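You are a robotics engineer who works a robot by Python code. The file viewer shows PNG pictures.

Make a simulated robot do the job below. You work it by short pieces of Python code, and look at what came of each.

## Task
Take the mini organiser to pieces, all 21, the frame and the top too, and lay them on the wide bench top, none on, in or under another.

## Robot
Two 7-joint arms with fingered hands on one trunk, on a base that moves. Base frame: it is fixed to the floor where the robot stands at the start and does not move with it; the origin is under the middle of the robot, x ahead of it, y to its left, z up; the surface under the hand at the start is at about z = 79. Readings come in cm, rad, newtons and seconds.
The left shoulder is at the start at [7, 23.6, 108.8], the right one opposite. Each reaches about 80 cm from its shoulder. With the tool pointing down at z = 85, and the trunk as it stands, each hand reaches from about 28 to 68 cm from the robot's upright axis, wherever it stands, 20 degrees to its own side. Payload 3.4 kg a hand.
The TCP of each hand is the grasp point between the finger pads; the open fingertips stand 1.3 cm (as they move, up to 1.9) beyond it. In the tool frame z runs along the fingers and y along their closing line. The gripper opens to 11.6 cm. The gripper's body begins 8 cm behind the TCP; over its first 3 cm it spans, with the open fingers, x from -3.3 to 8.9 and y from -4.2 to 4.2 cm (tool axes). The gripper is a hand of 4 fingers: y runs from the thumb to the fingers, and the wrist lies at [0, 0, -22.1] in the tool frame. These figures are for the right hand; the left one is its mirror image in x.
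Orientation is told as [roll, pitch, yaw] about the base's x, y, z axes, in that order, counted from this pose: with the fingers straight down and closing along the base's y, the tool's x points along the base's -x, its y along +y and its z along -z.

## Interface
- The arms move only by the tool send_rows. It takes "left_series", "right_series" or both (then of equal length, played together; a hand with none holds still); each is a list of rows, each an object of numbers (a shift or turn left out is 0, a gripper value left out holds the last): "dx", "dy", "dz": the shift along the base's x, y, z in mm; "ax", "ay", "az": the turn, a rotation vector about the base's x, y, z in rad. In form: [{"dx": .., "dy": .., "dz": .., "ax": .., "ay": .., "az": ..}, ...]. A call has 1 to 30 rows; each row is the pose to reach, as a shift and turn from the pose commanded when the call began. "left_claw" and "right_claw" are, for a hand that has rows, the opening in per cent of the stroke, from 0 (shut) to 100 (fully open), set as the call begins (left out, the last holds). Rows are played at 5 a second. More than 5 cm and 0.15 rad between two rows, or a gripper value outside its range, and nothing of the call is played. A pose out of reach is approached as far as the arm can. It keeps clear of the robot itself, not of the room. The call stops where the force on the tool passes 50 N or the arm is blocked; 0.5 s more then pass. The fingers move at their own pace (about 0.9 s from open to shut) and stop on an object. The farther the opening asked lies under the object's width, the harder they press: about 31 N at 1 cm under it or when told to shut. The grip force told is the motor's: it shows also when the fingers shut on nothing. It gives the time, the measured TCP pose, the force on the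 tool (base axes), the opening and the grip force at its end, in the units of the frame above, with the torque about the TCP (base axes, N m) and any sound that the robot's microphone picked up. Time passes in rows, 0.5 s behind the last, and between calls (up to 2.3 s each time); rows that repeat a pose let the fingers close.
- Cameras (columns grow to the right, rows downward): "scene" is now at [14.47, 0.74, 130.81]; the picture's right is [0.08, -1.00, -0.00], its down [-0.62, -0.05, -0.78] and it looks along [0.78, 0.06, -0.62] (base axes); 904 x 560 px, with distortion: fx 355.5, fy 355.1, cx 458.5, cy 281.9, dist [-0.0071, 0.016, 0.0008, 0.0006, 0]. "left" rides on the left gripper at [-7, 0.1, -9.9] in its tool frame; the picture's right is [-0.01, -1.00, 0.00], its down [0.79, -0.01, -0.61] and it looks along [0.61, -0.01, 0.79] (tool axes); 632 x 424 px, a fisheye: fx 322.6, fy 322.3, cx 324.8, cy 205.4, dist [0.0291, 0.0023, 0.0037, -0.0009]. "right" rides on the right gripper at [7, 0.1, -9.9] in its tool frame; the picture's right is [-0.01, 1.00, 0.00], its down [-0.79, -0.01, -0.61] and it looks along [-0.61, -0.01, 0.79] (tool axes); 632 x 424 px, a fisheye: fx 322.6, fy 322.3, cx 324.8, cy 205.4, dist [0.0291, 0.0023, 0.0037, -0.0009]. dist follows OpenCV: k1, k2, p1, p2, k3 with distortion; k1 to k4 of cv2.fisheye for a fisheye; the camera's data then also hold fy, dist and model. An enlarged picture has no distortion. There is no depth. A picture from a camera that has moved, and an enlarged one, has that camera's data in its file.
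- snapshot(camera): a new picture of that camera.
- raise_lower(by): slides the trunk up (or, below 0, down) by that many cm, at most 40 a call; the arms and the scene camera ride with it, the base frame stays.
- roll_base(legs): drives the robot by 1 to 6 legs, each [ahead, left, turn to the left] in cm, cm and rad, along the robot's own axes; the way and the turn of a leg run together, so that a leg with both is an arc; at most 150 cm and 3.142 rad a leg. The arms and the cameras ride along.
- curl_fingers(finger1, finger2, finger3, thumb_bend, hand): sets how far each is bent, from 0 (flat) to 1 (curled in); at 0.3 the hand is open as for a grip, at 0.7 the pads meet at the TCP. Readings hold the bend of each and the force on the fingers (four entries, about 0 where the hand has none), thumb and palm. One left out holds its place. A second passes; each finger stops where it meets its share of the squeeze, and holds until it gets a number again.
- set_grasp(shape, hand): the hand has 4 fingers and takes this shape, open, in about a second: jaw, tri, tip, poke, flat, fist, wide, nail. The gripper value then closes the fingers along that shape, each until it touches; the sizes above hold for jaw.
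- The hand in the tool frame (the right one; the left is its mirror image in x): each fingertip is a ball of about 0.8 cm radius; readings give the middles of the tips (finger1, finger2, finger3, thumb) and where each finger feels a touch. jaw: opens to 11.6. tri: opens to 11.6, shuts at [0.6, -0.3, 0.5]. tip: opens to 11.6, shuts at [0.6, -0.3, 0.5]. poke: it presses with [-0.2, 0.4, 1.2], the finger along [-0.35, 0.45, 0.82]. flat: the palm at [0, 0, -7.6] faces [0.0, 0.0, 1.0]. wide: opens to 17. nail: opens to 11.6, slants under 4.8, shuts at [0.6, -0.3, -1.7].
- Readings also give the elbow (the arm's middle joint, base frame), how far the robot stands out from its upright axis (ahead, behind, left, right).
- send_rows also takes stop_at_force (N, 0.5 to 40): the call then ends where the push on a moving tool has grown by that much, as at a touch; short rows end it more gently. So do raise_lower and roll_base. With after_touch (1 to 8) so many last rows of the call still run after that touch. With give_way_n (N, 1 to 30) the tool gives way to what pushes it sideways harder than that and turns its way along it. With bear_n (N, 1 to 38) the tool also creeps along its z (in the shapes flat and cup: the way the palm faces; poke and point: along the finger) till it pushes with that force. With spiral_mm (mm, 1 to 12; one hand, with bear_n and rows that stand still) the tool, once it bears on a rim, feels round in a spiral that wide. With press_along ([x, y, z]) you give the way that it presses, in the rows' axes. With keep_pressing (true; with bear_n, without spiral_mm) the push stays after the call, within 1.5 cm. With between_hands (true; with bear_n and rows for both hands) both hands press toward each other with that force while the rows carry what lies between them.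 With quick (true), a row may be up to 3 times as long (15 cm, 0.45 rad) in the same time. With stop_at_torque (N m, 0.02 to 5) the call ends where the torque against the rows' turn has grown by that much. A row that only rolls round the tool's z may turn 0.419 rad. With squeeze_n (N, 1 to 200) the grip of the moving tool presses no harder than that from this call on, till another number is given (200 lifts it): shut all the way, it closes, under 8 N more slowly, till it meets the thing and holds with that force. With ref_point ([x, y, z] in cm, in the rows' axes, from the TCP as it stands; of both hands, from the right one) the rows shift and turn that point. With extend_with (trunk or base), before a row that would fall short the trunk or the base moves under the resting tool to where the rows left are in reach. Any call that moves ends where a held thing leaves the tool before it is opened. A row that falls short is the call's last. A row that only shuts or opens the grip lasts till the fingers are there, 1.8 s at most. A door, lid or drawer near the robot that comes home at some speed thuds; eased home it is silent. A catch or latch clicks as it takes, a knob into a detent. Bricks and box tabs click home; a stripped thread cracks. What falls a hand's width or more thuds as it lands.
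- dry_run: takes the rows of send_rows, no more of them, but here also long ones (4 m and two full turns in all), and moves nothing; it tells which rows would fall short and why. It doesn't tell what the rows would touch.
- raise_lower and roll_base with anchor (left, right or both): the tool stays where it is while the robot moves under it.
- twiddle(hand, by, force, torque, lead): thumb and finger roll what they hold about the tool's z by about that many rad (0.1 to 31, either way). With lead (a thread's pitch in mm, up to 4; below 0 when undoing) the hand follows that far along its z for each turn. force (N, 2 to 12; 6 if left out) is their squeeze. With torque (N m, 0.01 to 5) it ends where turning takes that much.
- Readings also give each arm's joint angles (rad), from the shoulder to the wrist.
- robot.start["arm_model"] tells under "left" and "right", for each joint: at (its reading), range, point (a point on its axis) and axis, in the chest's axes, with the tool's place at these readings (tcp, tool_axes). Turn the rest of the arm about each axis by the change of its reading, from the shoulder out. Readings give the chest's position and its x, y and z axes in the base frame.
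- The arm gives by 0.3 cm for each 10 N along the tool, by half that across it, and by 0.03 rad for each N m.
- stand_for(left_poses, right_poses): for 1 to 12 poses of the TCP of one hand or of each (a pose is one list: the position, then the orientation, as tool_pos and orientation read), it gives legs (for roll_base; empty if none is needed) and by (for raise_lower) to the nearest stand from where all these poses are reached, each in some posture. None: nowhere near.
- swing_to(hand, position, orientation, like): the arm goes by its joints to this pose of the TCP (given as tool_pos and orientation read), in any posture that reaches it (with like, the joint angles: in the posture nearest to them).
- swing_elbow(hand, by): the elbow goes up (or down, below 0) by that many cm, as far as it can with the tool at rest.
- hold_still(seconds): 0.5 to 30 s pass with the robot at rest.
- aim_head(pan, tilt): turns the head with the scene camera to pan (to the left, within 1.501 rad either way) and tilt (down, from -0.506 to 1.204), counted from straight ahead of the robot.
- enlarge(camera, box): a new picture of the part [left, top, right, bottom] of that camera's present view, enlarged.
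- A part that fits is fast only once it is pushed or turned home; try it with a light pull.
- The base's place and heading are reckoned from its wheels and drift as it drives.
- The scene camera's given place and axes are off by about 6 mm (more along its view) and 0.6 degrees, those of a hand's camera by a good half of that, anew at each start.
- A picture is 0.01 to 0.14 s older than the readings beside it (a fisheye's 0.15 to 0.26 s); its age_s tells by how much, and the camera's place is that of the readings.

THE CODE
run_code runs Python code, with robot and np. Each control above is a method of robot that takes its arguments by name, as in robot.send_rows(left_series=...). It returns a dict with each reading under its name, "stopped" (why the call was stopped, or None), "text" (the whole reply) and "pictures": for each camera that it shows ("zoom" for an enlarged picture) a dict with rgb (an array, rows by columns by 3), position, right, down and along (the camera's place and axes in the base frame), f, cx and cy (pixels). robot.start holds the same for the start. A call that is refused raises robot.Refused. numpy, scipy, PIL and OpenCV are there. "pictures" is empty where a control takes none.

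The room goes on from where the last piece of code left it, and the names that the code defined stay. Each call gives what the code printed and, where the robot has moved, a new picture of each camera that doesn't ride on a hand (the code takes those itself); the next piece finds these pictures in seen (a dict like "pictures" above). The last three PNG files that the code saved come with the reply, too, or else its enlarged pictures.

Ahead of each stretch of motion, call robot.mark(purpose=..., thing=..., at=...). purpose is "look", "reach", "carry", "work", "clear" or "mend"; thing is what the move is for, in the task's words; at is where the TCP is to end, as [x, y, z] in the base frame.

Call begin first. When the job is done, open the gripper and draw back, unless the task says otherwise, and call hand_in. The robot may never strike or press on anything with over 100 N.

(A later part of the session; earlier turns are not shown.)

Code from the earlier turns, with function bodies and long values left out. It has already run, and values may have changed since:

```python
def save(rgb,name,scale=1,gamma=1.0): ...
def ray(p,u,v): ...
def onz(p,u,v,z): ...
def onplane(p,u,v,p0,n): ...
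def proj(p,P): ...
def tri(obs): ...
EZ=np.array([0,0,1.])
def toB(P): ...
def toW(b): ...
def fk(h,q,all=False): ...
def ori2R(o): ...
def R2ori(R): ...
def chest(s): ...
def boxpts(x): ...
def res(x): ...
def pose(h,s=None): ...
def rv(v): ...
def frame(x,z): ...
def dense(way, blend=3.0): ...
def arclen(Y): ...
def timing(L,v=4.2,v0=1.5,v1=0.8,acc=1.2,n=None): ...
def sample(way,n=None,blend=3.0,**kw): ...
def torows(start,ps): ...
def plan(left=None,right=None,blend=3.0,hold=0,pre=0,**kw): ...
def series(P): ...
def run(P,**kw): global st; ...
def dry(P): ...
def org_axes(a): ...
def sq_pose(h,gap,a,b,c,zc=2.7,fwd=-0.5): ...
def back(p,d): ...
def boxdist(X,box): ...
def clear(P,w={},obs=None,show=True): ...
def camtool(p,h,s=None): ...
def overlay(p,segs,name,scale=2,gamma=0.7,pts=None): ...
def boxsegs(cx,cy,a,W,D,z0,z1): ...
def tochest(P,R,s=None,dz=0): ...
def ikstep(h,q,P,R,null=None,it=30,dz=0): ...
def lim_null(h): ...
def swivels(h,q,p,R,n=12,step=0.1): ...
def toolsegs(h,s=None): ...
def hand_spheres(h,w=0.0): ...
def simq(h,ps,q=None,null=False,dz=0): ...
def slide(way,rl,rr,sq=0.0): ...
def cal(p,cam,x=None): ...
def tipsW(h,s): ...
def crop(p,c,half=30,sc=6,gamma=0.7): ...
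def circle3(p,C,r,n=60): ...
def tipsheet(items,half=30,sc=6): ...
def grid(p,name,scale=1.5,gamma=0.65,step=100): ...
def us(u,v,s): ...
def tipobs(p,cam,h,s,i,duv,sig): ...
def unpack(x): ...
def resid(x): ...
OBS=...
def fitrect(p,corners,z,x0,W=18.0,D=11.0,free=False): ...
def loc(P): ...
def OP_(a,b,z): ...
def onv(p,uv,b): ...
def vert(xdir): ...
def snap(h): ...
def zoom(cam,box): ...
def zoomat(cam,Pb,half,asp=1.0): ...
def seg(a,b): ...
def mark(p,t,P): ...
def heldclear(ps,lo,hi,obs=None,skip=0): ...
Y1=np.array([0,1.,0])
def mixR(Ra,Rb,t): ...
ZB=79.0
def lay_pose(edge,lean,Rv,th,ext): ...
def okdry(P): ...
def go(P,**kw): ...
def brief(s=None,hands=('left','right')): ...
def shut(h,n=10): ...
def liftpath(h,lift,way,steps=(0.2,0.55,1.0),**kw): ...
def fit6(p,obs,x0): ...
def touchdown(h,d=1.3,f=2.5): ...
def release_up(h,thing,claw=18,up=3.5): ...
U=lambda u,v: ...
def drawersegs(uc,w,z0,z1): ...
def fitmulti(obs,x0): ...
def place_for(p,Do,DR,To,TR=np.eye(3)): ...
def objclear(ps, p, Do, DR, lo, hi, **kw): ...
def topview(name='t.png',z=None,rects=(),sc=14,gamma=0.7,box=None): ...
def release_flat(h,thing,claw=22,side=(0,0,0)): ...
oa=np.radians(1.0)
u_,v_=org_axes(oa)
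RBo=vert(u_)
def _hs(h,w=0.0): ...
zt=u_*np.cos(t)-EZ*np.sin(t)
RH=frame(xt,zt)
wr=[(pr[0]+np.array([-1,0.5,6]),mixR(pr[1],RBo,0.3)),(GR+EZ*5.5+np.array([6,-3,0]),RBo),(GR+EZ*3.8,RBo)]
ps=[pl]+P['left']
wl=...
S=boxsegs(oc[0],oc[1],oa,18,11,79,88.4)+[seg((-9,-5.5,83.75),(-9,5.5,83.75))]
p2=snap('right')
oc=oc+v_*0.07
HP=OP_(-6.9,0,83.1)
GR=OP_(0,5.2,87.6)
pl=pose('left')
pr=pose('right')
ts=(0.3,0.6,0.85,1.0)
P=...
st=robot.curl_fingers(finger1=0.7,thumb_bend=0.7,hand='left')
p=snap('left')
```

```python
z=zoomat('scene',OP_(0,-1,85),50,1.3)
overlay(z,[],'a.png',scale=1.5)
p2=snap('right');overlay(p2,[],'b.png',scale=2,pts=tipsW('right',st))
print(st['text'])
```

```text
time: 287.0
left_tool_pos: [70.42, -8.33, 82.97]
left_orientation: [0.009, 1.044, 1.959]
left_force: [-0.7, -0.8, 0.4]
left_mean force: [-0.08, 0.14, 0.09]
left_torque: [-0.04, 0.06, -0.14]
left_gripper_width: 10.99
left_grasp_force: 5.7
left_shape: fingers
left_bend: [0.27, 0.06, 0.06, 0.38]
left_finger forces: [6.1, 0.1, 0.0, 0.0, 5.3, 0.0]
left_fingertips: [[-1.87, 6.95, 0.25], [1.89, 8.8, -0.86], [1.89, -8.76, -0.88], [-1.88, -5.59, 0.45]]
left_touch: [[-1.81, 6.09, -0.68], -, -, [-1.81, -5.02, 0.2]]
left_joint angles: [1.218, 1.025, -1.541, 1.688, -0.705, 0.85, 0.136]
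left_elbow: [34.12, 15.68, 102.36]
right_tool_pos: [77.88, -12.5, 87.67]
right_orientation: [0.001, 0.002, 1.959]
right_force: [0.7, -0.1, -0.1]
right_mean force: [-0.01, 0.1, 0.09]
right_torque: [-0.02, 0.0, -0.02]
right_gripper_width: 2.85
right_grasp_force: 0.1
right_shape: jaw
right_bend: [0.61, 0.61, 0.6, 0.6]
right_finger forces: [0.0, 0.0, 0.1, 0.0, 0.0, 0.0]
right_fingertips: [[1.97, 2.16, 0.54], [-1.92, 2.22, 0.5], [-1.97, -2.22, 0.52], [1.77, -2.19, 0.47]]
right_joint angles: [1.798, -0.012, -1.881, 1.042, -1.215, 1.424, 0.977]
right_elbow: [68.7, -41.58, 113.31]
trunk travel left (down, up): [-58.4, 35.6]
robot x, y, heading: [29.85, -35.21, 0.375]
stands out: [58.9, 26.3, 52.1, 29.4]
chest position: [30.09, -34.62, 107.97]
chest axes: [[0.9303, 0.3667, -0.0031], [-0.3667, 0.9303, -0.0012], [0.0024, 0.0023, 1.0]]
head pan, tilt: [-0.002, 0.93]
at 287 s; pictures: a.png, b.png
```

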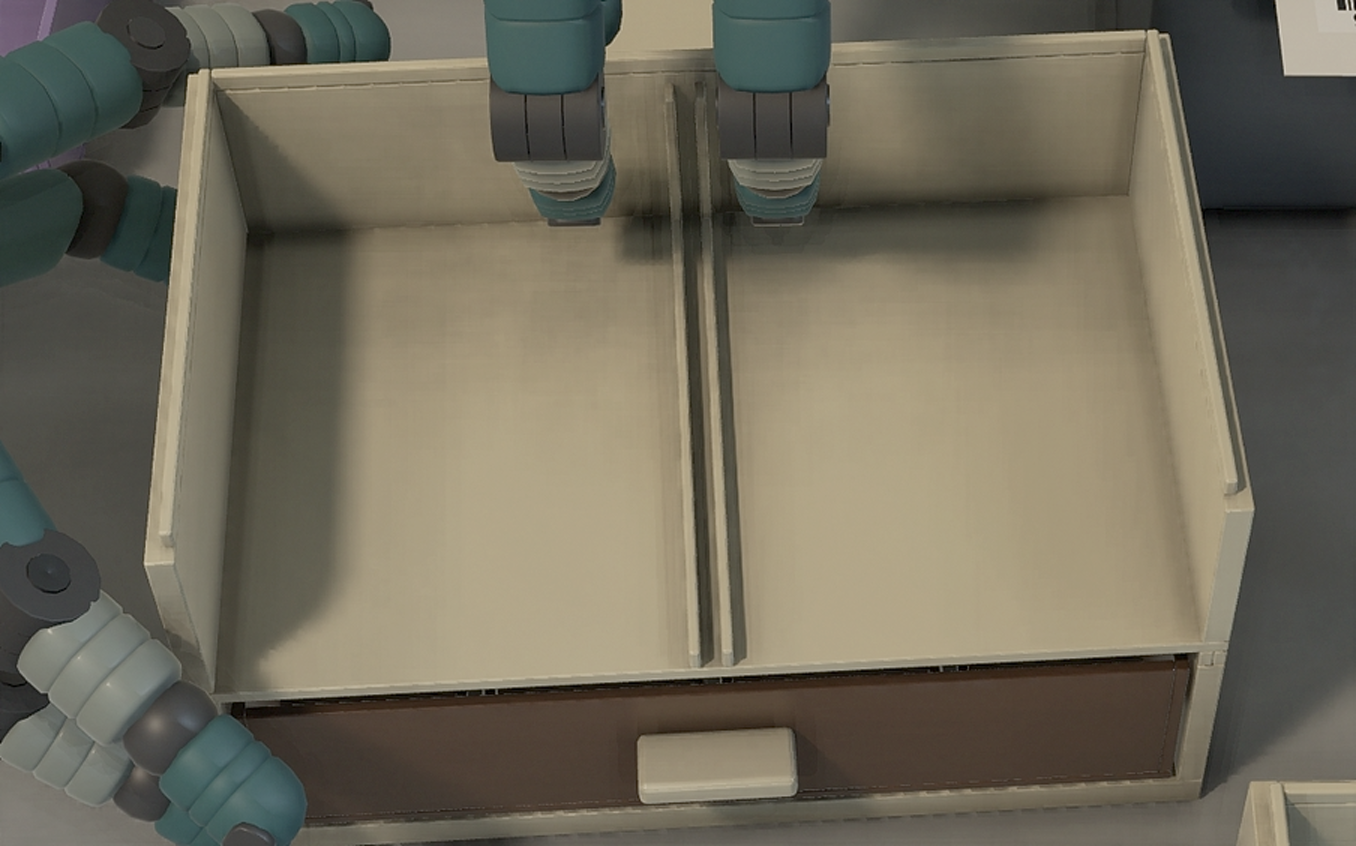

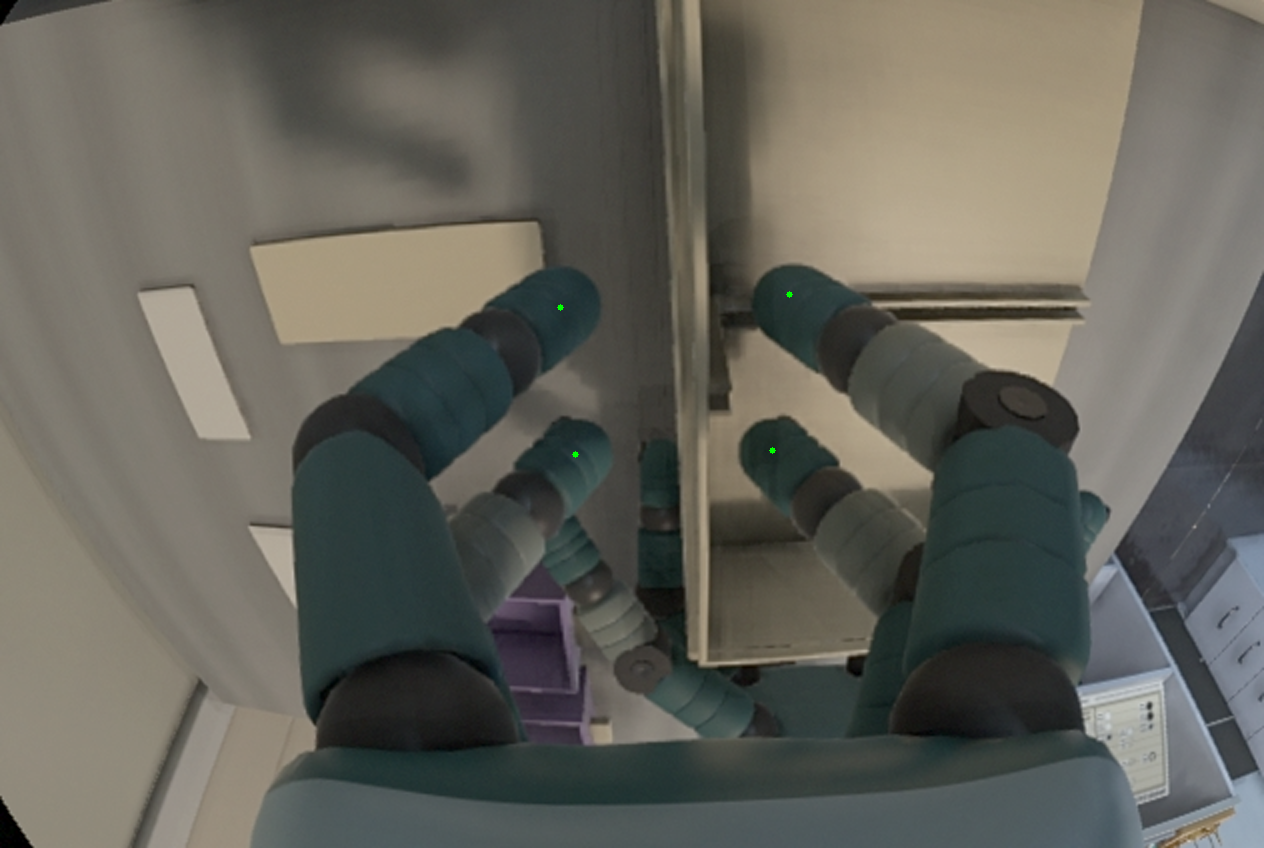

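```python
obs=[(z,(-9,5.5,0),U(188,74),1),(z,(9,5.5,0),U(1170,36),1),(z,(-9,-5.5,0),U(145,564),1),(z,(9,-5.5,0),U(1253,511),1),(z,(9,-5.5,-9.4),U(1200,797),0.5)]
Do,DR=fitmulti(obs,np.r_[OP_(0,0,88.4),0,0,0])
a_,b_,c_,d_=[toB(onz(z,*U(*q),88.45)) for q in [(188,74),(1170,36),(145,564),(1253,511)]]
print(a_,b_,c_,d_,(a_+b_+c_+d_)/4,np.degrees(np.arctan2((b_+d_-a_-c_)[1],(b_+d_-a_-c_)[0])))
print(toB(onz(p2,*us(700,660,2),88.8)),toB(onz(p2,*us(690,10,2),88.8)),toB(onz(p2,*us(698,330,2),88.8)))
```

```text
fit [38.21 19.93 88.17] [ 0.1  -0.04  3.42] res [ 1.2 -0.2 -1.  -1.4  0.   0.4  0.3 -0.1 -1.1  2.7]
[28.94 24.6  88.45] [46.84 25.63 88.45] [29.63 13.7  88.45] [47.46 14.76 88.45] [38.22 19.67 88.45] 3.3581938823016393
[29.75 24.55 88.8 ] [44.94 25.42 88.8 ] [39.92 25.15 88.8 ]
at 287 s; pictures: none, as the robot has not moved
```

```python
oc=np.array([38.25,19.75,0]);oa=np.radians(3.35);u_,v_=org_axes(oa);RBo=vert(u_)
GR=np.array([37.95,25.0,87.62]);pr=pose('right')
mark('reach','middle tier',GR)
run({'right':[(GR,RBo),(GR,RBo),(GR,RBo)]},right_claw=0,squeeze_n=24)
brief(hands=['left'])
pr=pose('right')
mark('work','middle tier',pr[0]+EZ*2)
run({'right':[(pr[0]+EZ*d,pr[1]) for d in (0.25,0.55,0.9,1.3,1.7)]},stop_at_force=9)
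brief(hands=['left'])
p=snap('left');overlay(p,[],'a.png',scale=2)
z=zoomat('scene',OP_(0,-1,85),55,1.3);overlay(z,[],'b.png',scale=1.5)
```

```text
t 288.1 stopped: None chest z 107.97
  right P [38.01 24.9  87.64] z [-0.  0. -1.] x [ 1.    0.07 -0.  ] F [-0.64  1.11  0.6 ] T [ 0.06 -0.02  0.02] w 0.37 ff [0.6, 0.5, 0.7, 0.1, 1.6, 0.1]
     q [ 1.8   0.02 -1.88  1.09 -1.23  1.41  0.95] elbow [ 62.35   6.4  113.81] touch [[1.86, 0.07, 0.54], [-1.9, 0.08, 0.5], [-1.88, -0.43, 0.49], [1.8, -0.4, 0.54]]
t 288.1 stopped: None chest z 107.97
  left P [31.16 19.98 82.97] z [ 0.87  0.   -0.5 ] x [0.5  0.01 0.87] F [-0.21 -1.64 -0.1 ] T [-0.06 -0.01 -0.16] w 10.99 ff [6.4, 0.0, 0.0, 0.0, 4.9, 0.0]
     q [ 1.22  1.02 -1.54  1.69 -0.7   0.85  0.13] elbow [ -4.44  -5.04 102.36] touch [[-1.82, 6.16, -0.6], None, None, [-1.87, -4.98, 0.17]]
t 289.8 stopped: None chest z 107.97
  right P [37.97 24.9  89.34] z [-0.01  0.01 -1.  ] x [ 1.    0.07 -0.  ] F [ 0.71 -0.39 -0.8 ] T [ 0.06  0.01 -0.01] w 0.38 ff [21.9, 22.3, 22.7, 0.0, 21.4, 0.0]
     q [ 1.83  0.02 -1.86  1.09 -1.21  1.44  0.95] elbow [ 62.36   6.09 114.63] touch [[1.89, 0.06, 0.37], [-1.93, 0.1, 0.43], [-1.95, -0.32, 0.51], [1.89, -0.46, 0.25]]
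  >> heard: pop
t 289.8 stopped: None chest z 107.97
  left P [31.13 20.04 82.95] z [ 0.86  0.01 -0.5 ] x [0.5  0.01 0.86] F [-0.24  0.2   0.1 ] T [-0.1   0.01  0.05] w 11.0 ff [5.0, 0.0, 0.1, 0.0, 6.1, 0.0]
     q [ 1.22  1.03 -1.54  1.69 -0.7   0.85  0.14] elbow [ -4.44  -5.04 102.36] touch [[-1.83, 6.01, -0.55], None, None, [-1.87, -5.0, 0.18]]
  >> heard: pop
at 290 s; pictures: scene, a.png, b.png
```

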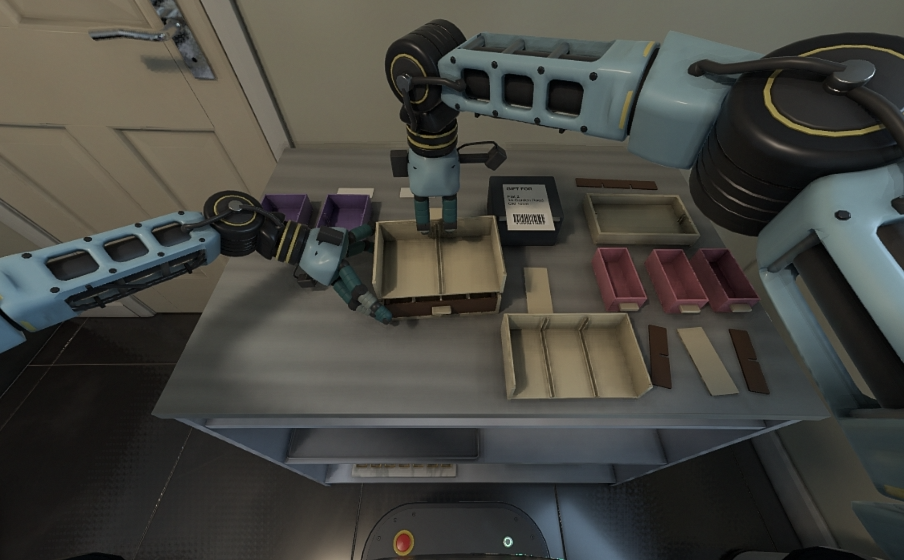

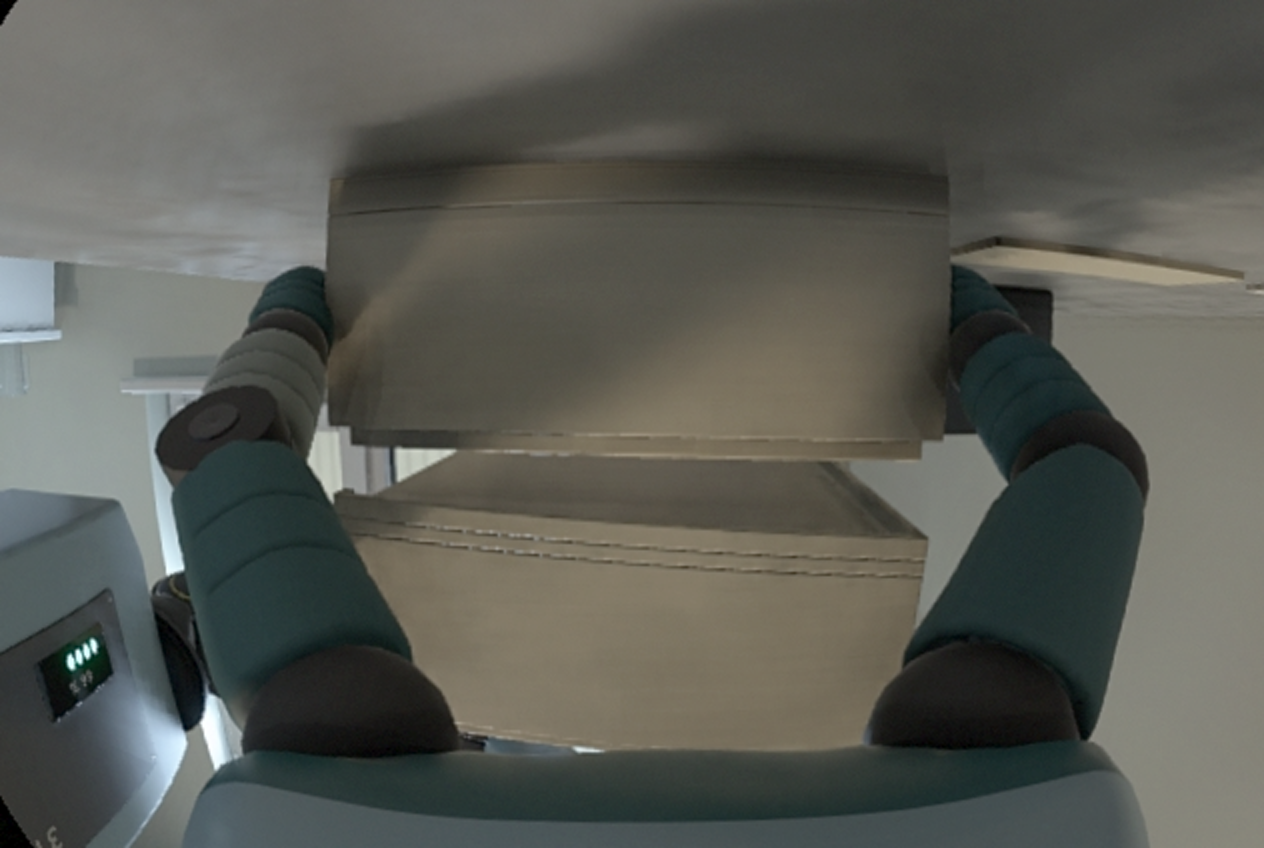

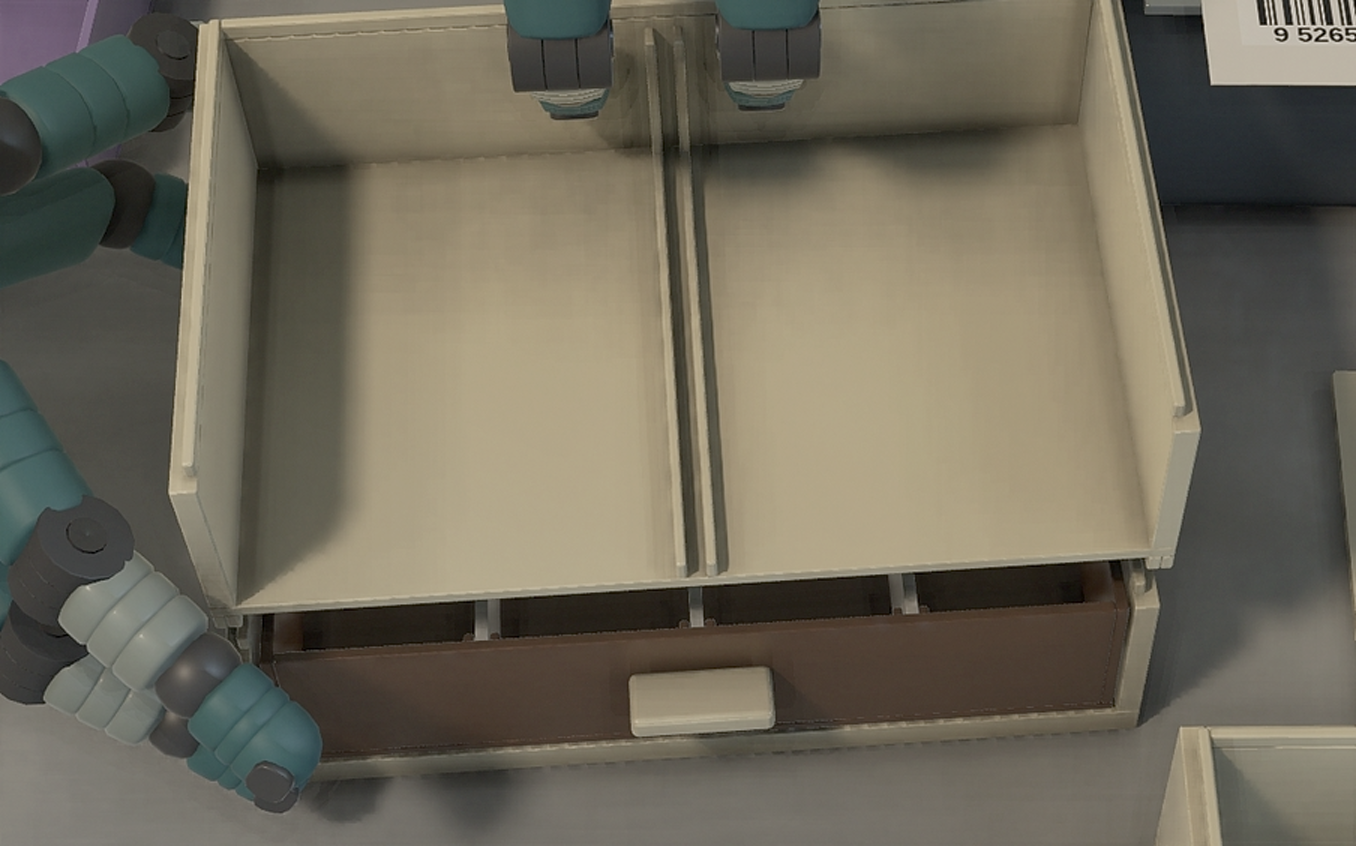

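```python
z=zoomat('scene',OP_(0,0,86.5),60,1.3);overlay(z,[],'b.png',scale=1.5)
```

```text
at 290 s; pictures: b.png
```

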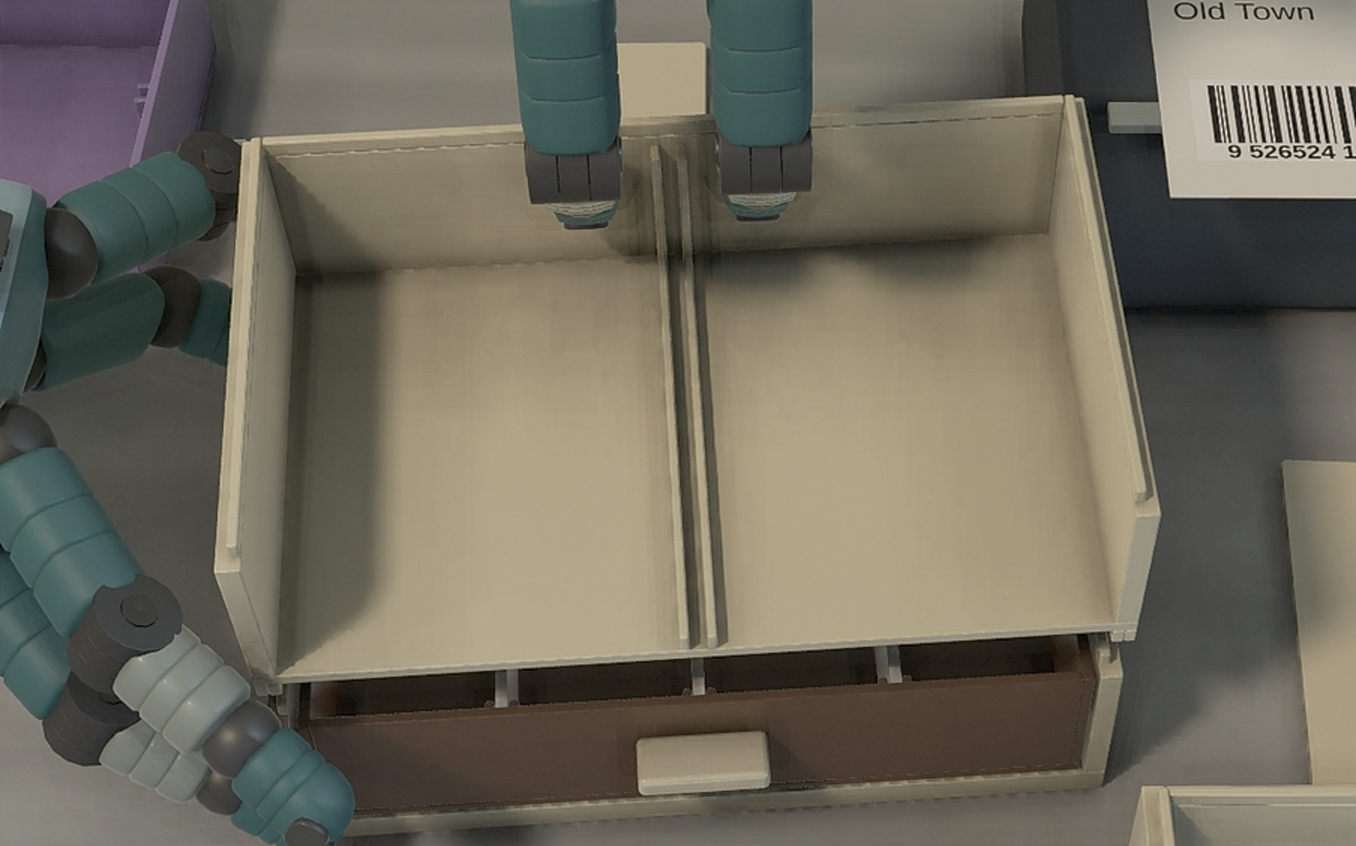

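```python
pl=pose('left');pr=pose('right')
obs=[(z,(-9,5.5,0),U(241,142),1),(z,(9,5.5,0),U(1083,99),1),(z,(-9,-5.5,0),U(216,573),1),(z,(9,-5.5,0),U(1160,515),1),(z,(9,-5.5,-4.58),U(1135,639),1),
     (p,(-9,5.5,-4.58),us(927,538,2),1.5),(p,(-9,-5.5,-4.58),us(334,494,2),0.7)]
Do,DR=fitmulti(obs,np.r_[OP_(0,0,90),0,0,0])
OBS['org']=(oc[0],oc[1],oa,18,11,79.0,84.15)
OBS['handle']=(*OP_(0,-6.1,0)[:2],oa,2.8,1.3,81.3,82.4)
To=(23.3,6.75,ZB+4.58+0.6)
T=place_for(pr,Do,DR,To);print(T)
RL=vert(-Y1)
LW=(np.array([14.5,27.5,90.5]),RL)
wl=[(pl[0]-zt*5.5+EZ*0.3,RH),(np.array([19.5,23.5,90.0]),mixR(RH,RL,0.4)),LW]
Pl=plan(left=wl,blend=3,v0=2.0)['left']
wr=[(pr[0]+EZ*2.3,pr[1]),(np.array([T[0][0]+0.5,T[0][1]+0.2,pr[0][2]+2.0]),T[1]),(T[0]+EZ*1.5,T[1])]
Pr=plan(right=wr,blend=2.0,v1=0.6,v=3.0)['right']
print(len(Pl),len(Pr))
def padto(A,n,pre=0,p0=None): 
    A=[p0]*pre+list(A);return A+[A[-1]]*(n-len(A))
pre=3;n=max(len(Pl),len(Pr)+pre)
P={'left':padto(Pl,n),'right':padto(Pr,n,pre,pr)}
clear(P,{'left':15.8,'right':0.4});objclear(P['right'],pr,Do,DR,(-9,-5.5,-4.58),(9,5.5,0.4),skip=pre+1);dry(P)
# tier against left hand
for i,((a,R),(b,Rb)) in enumerate(zip(P['right'],P['left'])):
    M=R@pr[1].T;o=a+M@(Do-pr[0]);Rr=M@DR;S_=hand_spheres('left',15.8);X=((S_[:,:3]@Rb.T+b)-o)@Rr
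    q=np.abs(X-np.array([0,0,-2.1]))-np.array([9,5.5,2.5]);d=(np.linalg.norm(np.maximum(q,0),axis=1)-S_[:,3]).min()
    print(i,a,b,round(d,1))
Q,m,EL,E=simq('right',P['right']+[T]);print(Q[-1],m.min(0),EL[-1],E.max())
Q,m,EL,E=simq('left',P['left']);print(Q[-1],m.min(0),EL[-1],EL[:,0].min(),E.max())
```

```text
fit [38.31 19.74 89.88] [ 2.12 -0.57  4.21] res [ 0.9  2.8  0.2 -0.3 -1.4  1.3  2.4 -1.1  1.9  1.8  4.5  1.3 -2.5  2.5]
(array([23.32, 11.89, 83.45]), array([[ 1.  , -0.01, -0.02],
       [-0.01, -1.  , -0.03],
       [-0.02,  0.03, -1.  ]]))
18 11
clear {'left:bench': (2.14, 0), 'left:org': (2.49, 0), 'left:purple1': (5.46, 3), 'left:purple2': (1.17, 0), 'right:bench': (4.42, 13), 'right:org': (3.62, 13), 'hands': (6.4, 0)}
held clear {'bench': (2.1, 13.0), 'label': (4.54, 4.0), 'org': (1.41, 11.0), 'st3': (4.18, 4.0), 'handle': (4.87, 11.5)}
DRY 18 rows: every row is in reach
left fingertips at the last pose, as now bent (base frame): [[70.5, 17.1, 90.3], [66.3, 17.6, 91.5], [72.6, 1.2, 91.5], [75.1, 5.4, 90.2]]
right fingertips at the last pose, as now bent (base frame): [[60.2, -5.9, 84.5], [58.8, -2.4, 84.6], [60.2, -1.8, 84.5], [61.6, -5.3, 84.6]]
0 [37.97 24.9  89.34] [29.02 20.   84.3 ] 1.6
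1 [37.97 24.9  89.34] [26.05 20.22 86.17] 3.5
2 [37.97 24.9  89.34] [24.68 20.83 86.98] 4.7
3 [37.6  24.57 91.1 ] [23.49 21.44 87.68] 5.1
4 [35.62 22.78 91.59] [22.3  22.05 88.37] 6.3
5 [33.51 20.86 91.55] [21.11 22.67 89.06] 6.1
6 [31.4  18.95 91.5 ] [19.96 23.27 89.71] 5.8
7 [29.29 17.04 91.46] [19.13 23.8  90.03] 5.1
8 [27.17 15.13 91.41] [18.55 24.26 90.09] 4.6
9 [25.06 13.22 91.35] [17.98 24.72 90.15] 5.6
10 [23.69 12.04 89.56] [17.4  25.18 90.21] 7.3
11 [23.51 11.97 87.38] [16.82 25.64 90.27] 9.0
12 [23.39 11.92 85.84] [16.25 26.1  90.33] 10.9
13 [23.32 11.89 84.95] [15.71 26.54 90.38] 12.7
14 [23.32 11.89 84.95] [15.26 26.89 90.42] 13.9
15 [23.32 11.89 84.95] [14.91 27.17 90.46] 14.0
16 [23.32 11.89 84.95] [14.66 27.37 90.48] 13.7
17 [23.32 11.89 84.95] [14.5 27.5 90.5] 13.6
[ 1.76 -0.36 -1.88  1.07 -1.19  1.32  1.36] [1.07 0.04 0.68 1.04 1.65 0.53 1.64] [ 52.23   3.87 111.83] 0.0019737554662228244
[ 1.7   0.78 -1.62  1.37 -1.49  1.63 -0.98] [1.27 1.17 0.95 0.83 1.37 0.33 2.02] [  0.03   0.75 110.52] -5.9577960987267335 0.0004473407650397469
at 290 s; pictures: scene
```

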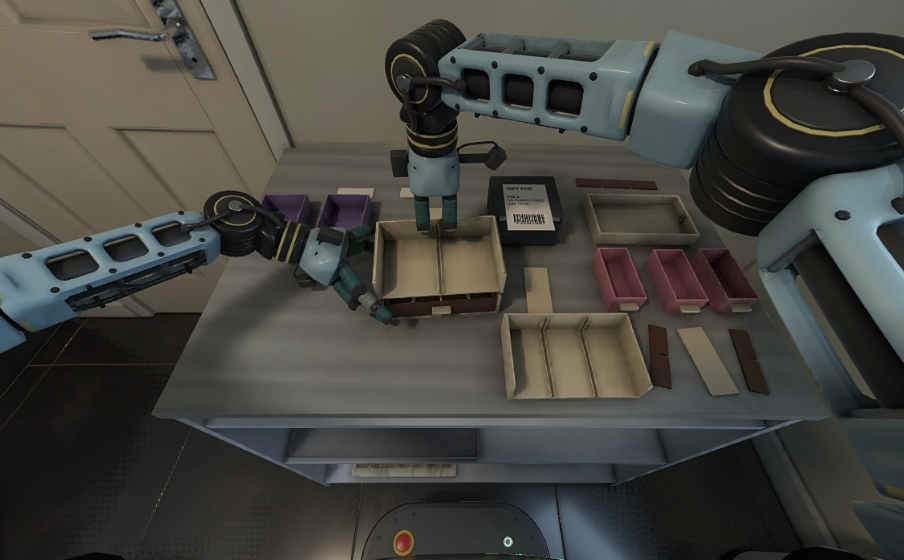

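```python
mark('clear','base tier',LW[0])
st=robot.curl_fingers(finger1=0.06,thumb_bend=0.15,hand='left');brief(hands=['left']);print(st['left_fingertips'])
assert st['left_fingertips'][0][1]>8 and st['left_fingertips'][3][1]<-7.2
pl=pose('left');pr2=pose('right')
wl=[(pl[0]-zt*5.5+EZ*0.6,RH),(np.array([19.5,23.5,90.0]),mixR(RH,RL,0.4)),LW]
Pl=plan(left=wl,blend=3,v0=2.0)['left'];n=len(Pl)
Pr=sample([pr2]+wr,n=n-pre,blend=2.0,v1=0.6)
P={'left':Pl,'right':[pr2]*pre+Pr}
c=clear(P,{'left':15.8,'right':0.4});objclear(P['right'],pr,Do,DR,(-9,-5.5,-4.58),(9,5.5,0.4),skip=pre+1)
mark('carry','middle tier',T[0]-EZ*0.6)
go(P)
z=zoomat('scene',np.array([26,9,83.]),75,1.3)
p1=pose('right');M=p1[1]@pr[1].T;Do1=p1[0]+M@(Do-pr[0]);DR1=M@DR
def objsegs(o,R,lo,hi):
    C=[toW(o+R@np.array([x,y,zz])) for x in (lo[0],hi[0]) for y in (lo[1],hi[1]) for zz in (lo[2],hi[2])]
    return [(C[i],C[j]) for i in range(8) for j in range(i) if bin(i^j).count('1')==1]
overlay(z,objsegs(Do1,DR1,(-9,-5.5,-4.58),(9,5.5,0)),'b.png',scale=1.5)
p2=snap('right');overlay(p2,objsegs(Do1,DR1,(-9,-5.5,-4.58),(9,5.5,0)),'a.png',scale=2)
```

```text
t 291.2 stopped: None chest z 107.97
  left P [31.14 20.02 82.98] z [ 0.87  0.01 -0.5 ] x [0.5  0.01 0.87] F [-0.74 -0.25  0.4 ] T [-0.02  0.02  0.  ] w 15.2 ff [0.1, 0.0, 0.0, 0.0, 0.0, 0.0]
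     q [ 1.22  1.03 -1.54  1.69 -0.71  0.85  0.14] elbow [ -4.44  -5.04 102.36] touch None
[[-1.87, 8.75, -0.83], [1.89, 8.8, -0.86], [1.89, -8.76, -0.88], [-1.94, -7.92, -0.26]]
clear {'left:bench': (2.26, 0), 'left:org': (2.46, 0), 'left:purple1': (5.61, 3), 'left:purple2': (1.31, 0), 'right:bench': (4.42, 17), 'right:org': (3.62, 17), 'hands': (6.1, 7)}
held clear {'bench': (2.1, 17.0), 'printer': (4.83, 4.0), 'label': (2.55, 4.0), 'org': (1.39, 13.5), 'st3': (3.69, 4.0), 'handle': (4.87, 14.5)}
t 295.3 stopped: None chest z 107.81
  left P [14.27 27.48 90.42] z [ 0.  0. -1.] x [-0. -1. -0.] F [ 0.51  0.76 -0.3 ] T [-0.01  0.01  0.  ] w 15.21 ff [0.1, 0.0, 0.0, 0.0, 0.1, 0.0]
     q [ 1.75  0.8  -1.69  1.39 -1.45  1.6  -0.98] elbow [  0.05   0.43 111.43] touch None
  right P [23.31 11.99 84.99] z [-0.02 -0.04 -1.  ] x [ 1.   -0.01 -0.01] F [-0.06  0.67 -1.5 ] T [0.06 0.01 0.01] w 0.42 ff [22.7, 22.5, 22.7, 0.0, 22.3, 0.0]
     q [ 1.81 -0.36 -1.88  1.08 -1.14  1.33  1.36] elbow [ 52.36   3.5  113.01] touch [[1.82, 0.12, 0.36], [-1.9, 0.13, 0.45], [-1.83, -0.35, 0.5], [1.94, -0.39, 0.29]]
at 295 s; pictures: scene, b.png, a.png
```

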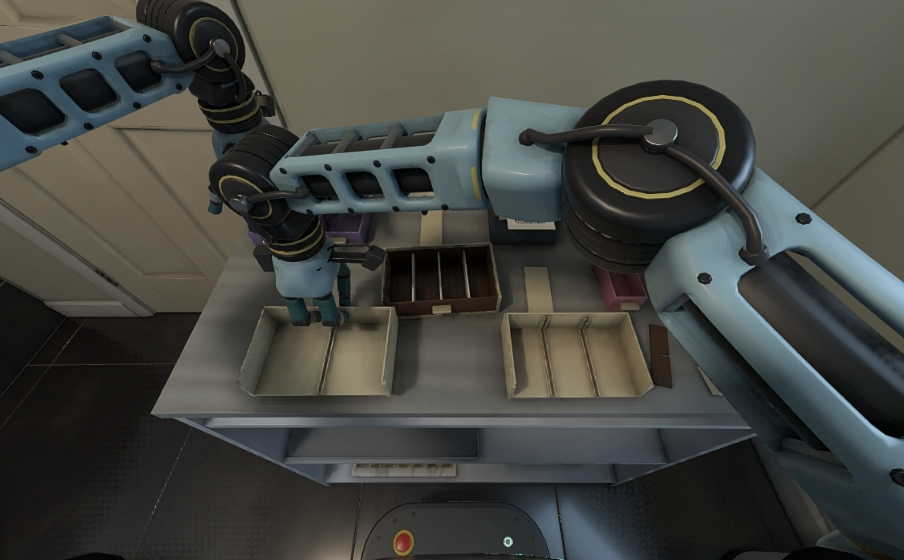

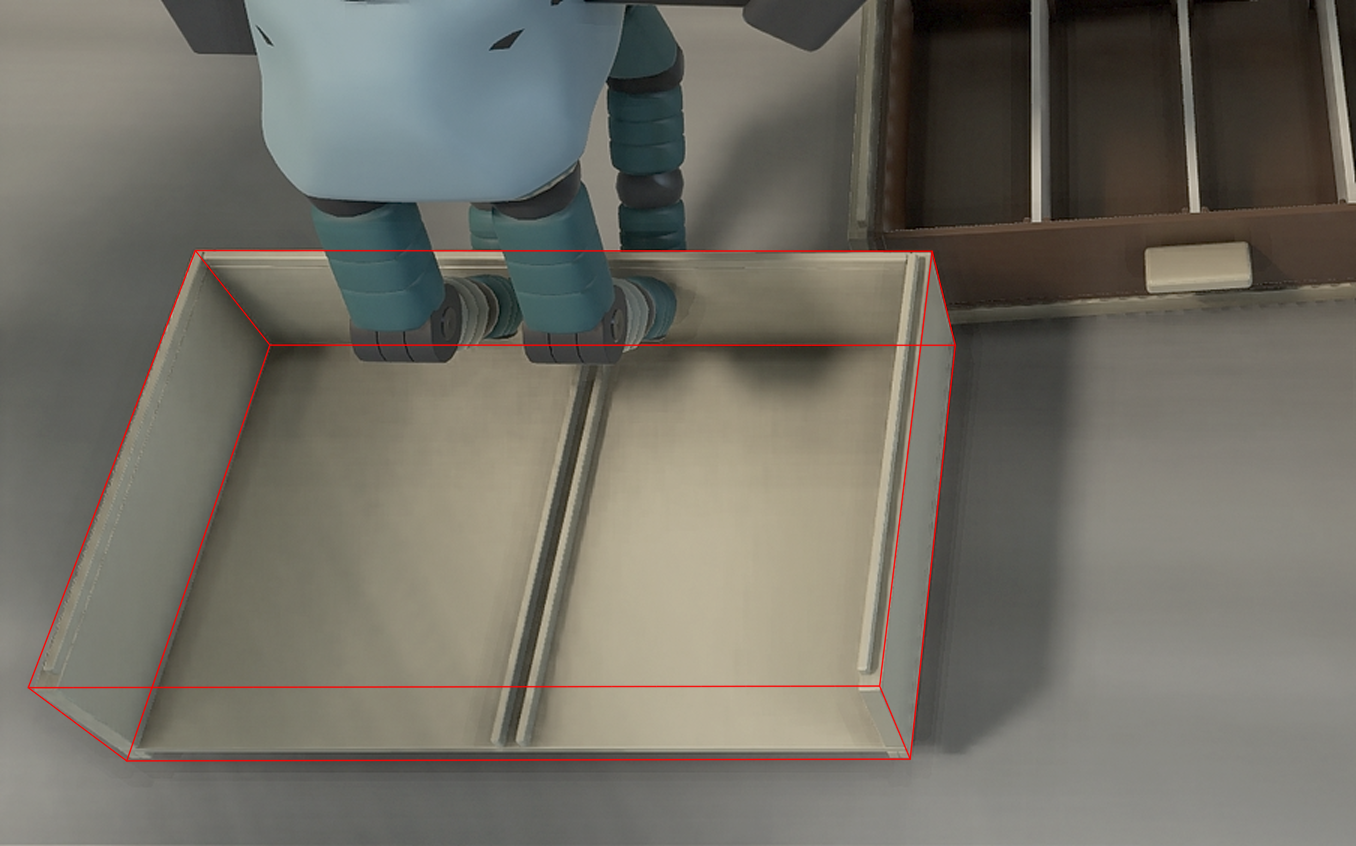

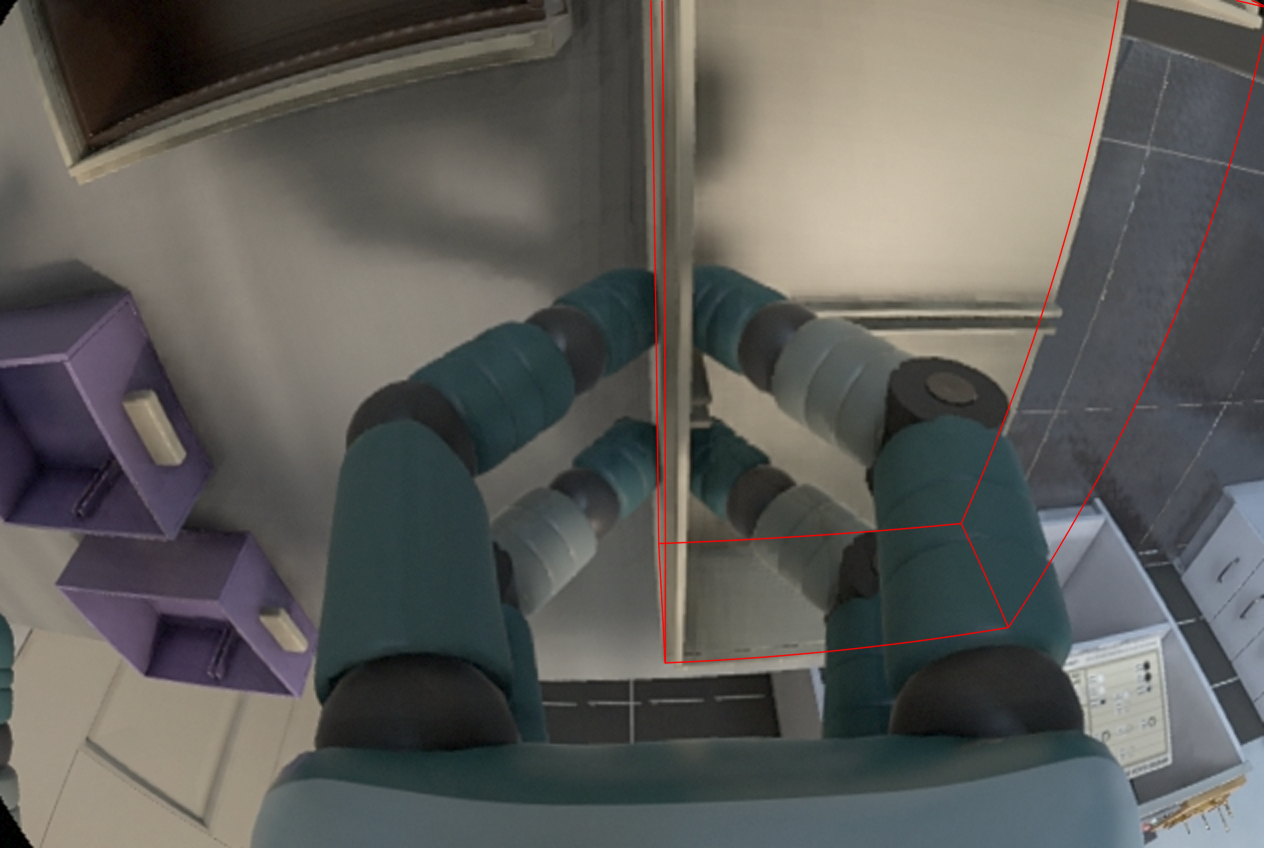

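```python
p1=pose('right')
run({'right':[(p1[0]-EZ*d,p1[1]) for d in (0.5,1.0,1.45,1.75,2.0,2.25,2.5,2.75)]},stop_at_force=2.5)
print(pose('right')[0][2]-ZB)
assert st['stopped'] is not None
release_up('right','middle tier',claw=20,up=3.8)
OBS['st2']=(23.3,6.75,0,18,11,79.0,84.1)
z=zoomat('scene',OP_(0,0,82.5),46,1.3);overlay(z,[],'b.png',scale=1.5,gamma=0.55)
```

```text
t 297.3 stopped: stopped in row 7 (right hand): the force on the tool changed by as much as was asked; the commanded pose now lies on the row's line, as far along as the tool got chest z 107.81
  right P [23.35 11.95 82.92] z [-0.02 -0.04 -1.  ] x [ 1.   -0.01 -0.02] F [-0.28  0.11 -0.5 ] T [ 0.03 -0.01  0.04] w 0.42 ff [22.9, 22.5, 22.6, 0.0, 22.6, 0.0]
     q [ 1.78 -0.37 -1.91  1.07 -1.16  1.3   1.36] elbow [ 52.18   3.58 111.78] touch [[1.92, 0.12, 0.4], [-1.9, 0.12, 0.38], [-1.93, -0.44, 0.51], [1.79, -0.45, 0.29]]
  >> stopped in row 7 (right hand): the force on the tool changed by as much as was asked; the commanded pose now lies on the row's line, as far along as the tool got
3.9200000000000017
t 299.4 stopped: None chest z 107.81
  right P [23.21 11.85 86.73] z [-0.02 -0.04 -1.  ] x [ 1.   -0.01 -0.02] F [ 0.3  -0.33  0.  ] T [0.01 0.01 0.  ] w 2.34 ff [0.0, 0.1, 0.0, 0.0, 0.0, 0.1]
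     q [ 1.84 -0.35 -1.85  1.08 -1.13  1.36  1.36] elbow [ 52.63   3.42 113.79] touch None
at 299 s; pictures: scene, b.png
```

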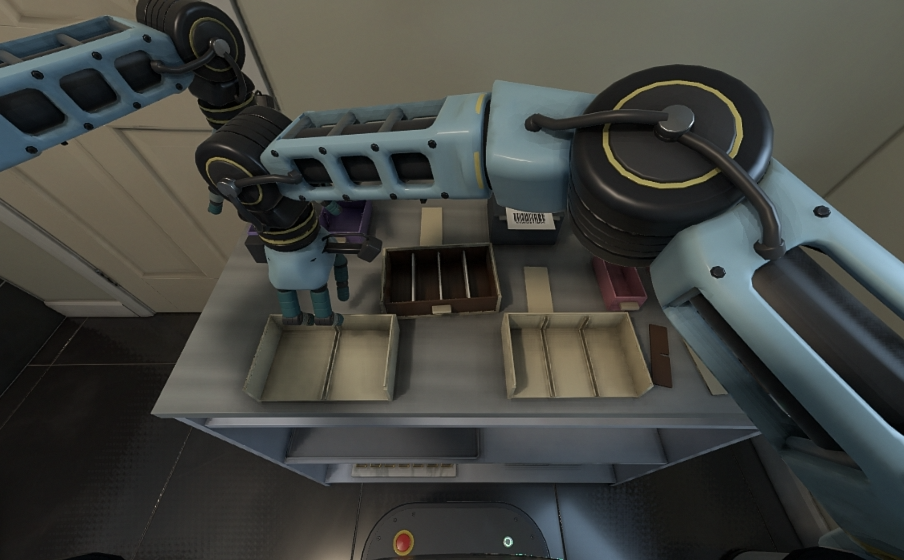

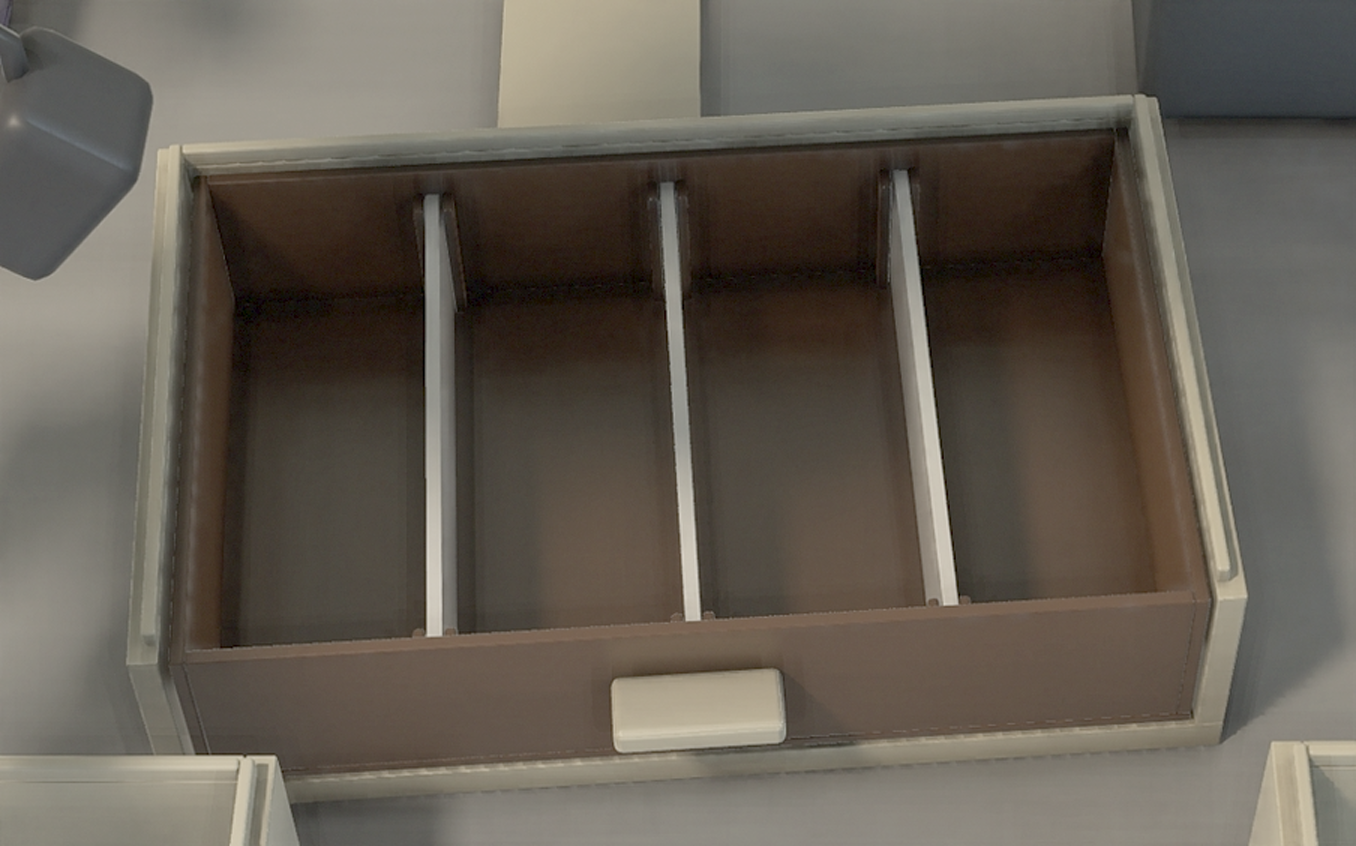

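```python
a_,b_,c_,d_=[toB(onz(z,*U(*q),83.72)) for q in [(159,150),(1158,98),(127,665),(1247,596)]]
cen=(a_+b_+c_+d_)/4;ang=np.arctan2((b_+d_-a_-c_)[1],(b_+d_-a_-c_)[0]);print(a_,b_,c_,d_,cen,np.degrees(ang))
oc=np.array([cen[0],cen[1],0]);oa=ang;u_,v_=org_axes(oa);RBo=vert(u_);RA=vert(v_)
OBS['org']=(oc[0],oc[1],oa,18,11,79.0,84.1);OBS['handle']=(*OP_(0,-6.1,0)[:2],oa,2.8,1.3,81.3,82.4)
for zz in (83.15,):
    print([loc(onz(z,*U(*q),zz)) for q in [(432,196),(667,183),(901,171),(434,636),(693,620),(950,605)]])
print('drawer',[onv(z,U(*q),-5.42) for q in [(169,665),(1211,600),(613,680),(781,669),(1192,717)]])
print(loc(onz(z,*U(195,177),83.45)),loc(onz(z,*U(1128,127),83.45)))
topview()
```

```text
[28.93 24.84 83.72] [46.85 26.15 83.72] [29.7  13.95 83.72] [47.6  15.27 83.72] [38.27 20.05 83.72] 4.198552640674074
[array([-4.17,  4.53, 83.15]), array([ 0.03,  4.54, 83.15]), array([ 4.25,  4.53, 83.15]), array([-4.19, -4.89, 83.15]), array([ 0.  , -4.88, 83.15]), array([ 4.2 , -4.9 , 83.15])]
drawer [array([-8.35, -5.42, 83.58]), array([ 8.38, -5.42, 83.62]), array([-1.36, -5.42, 82.33]), array([ 1.4 , -5.42, 82.35]), array([ 8.42, -5.42, 80.03])]
[-8.35  5.01 83.45] [ 8.42  5.03 83.45]
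at 299 s; pictures: t.png
```

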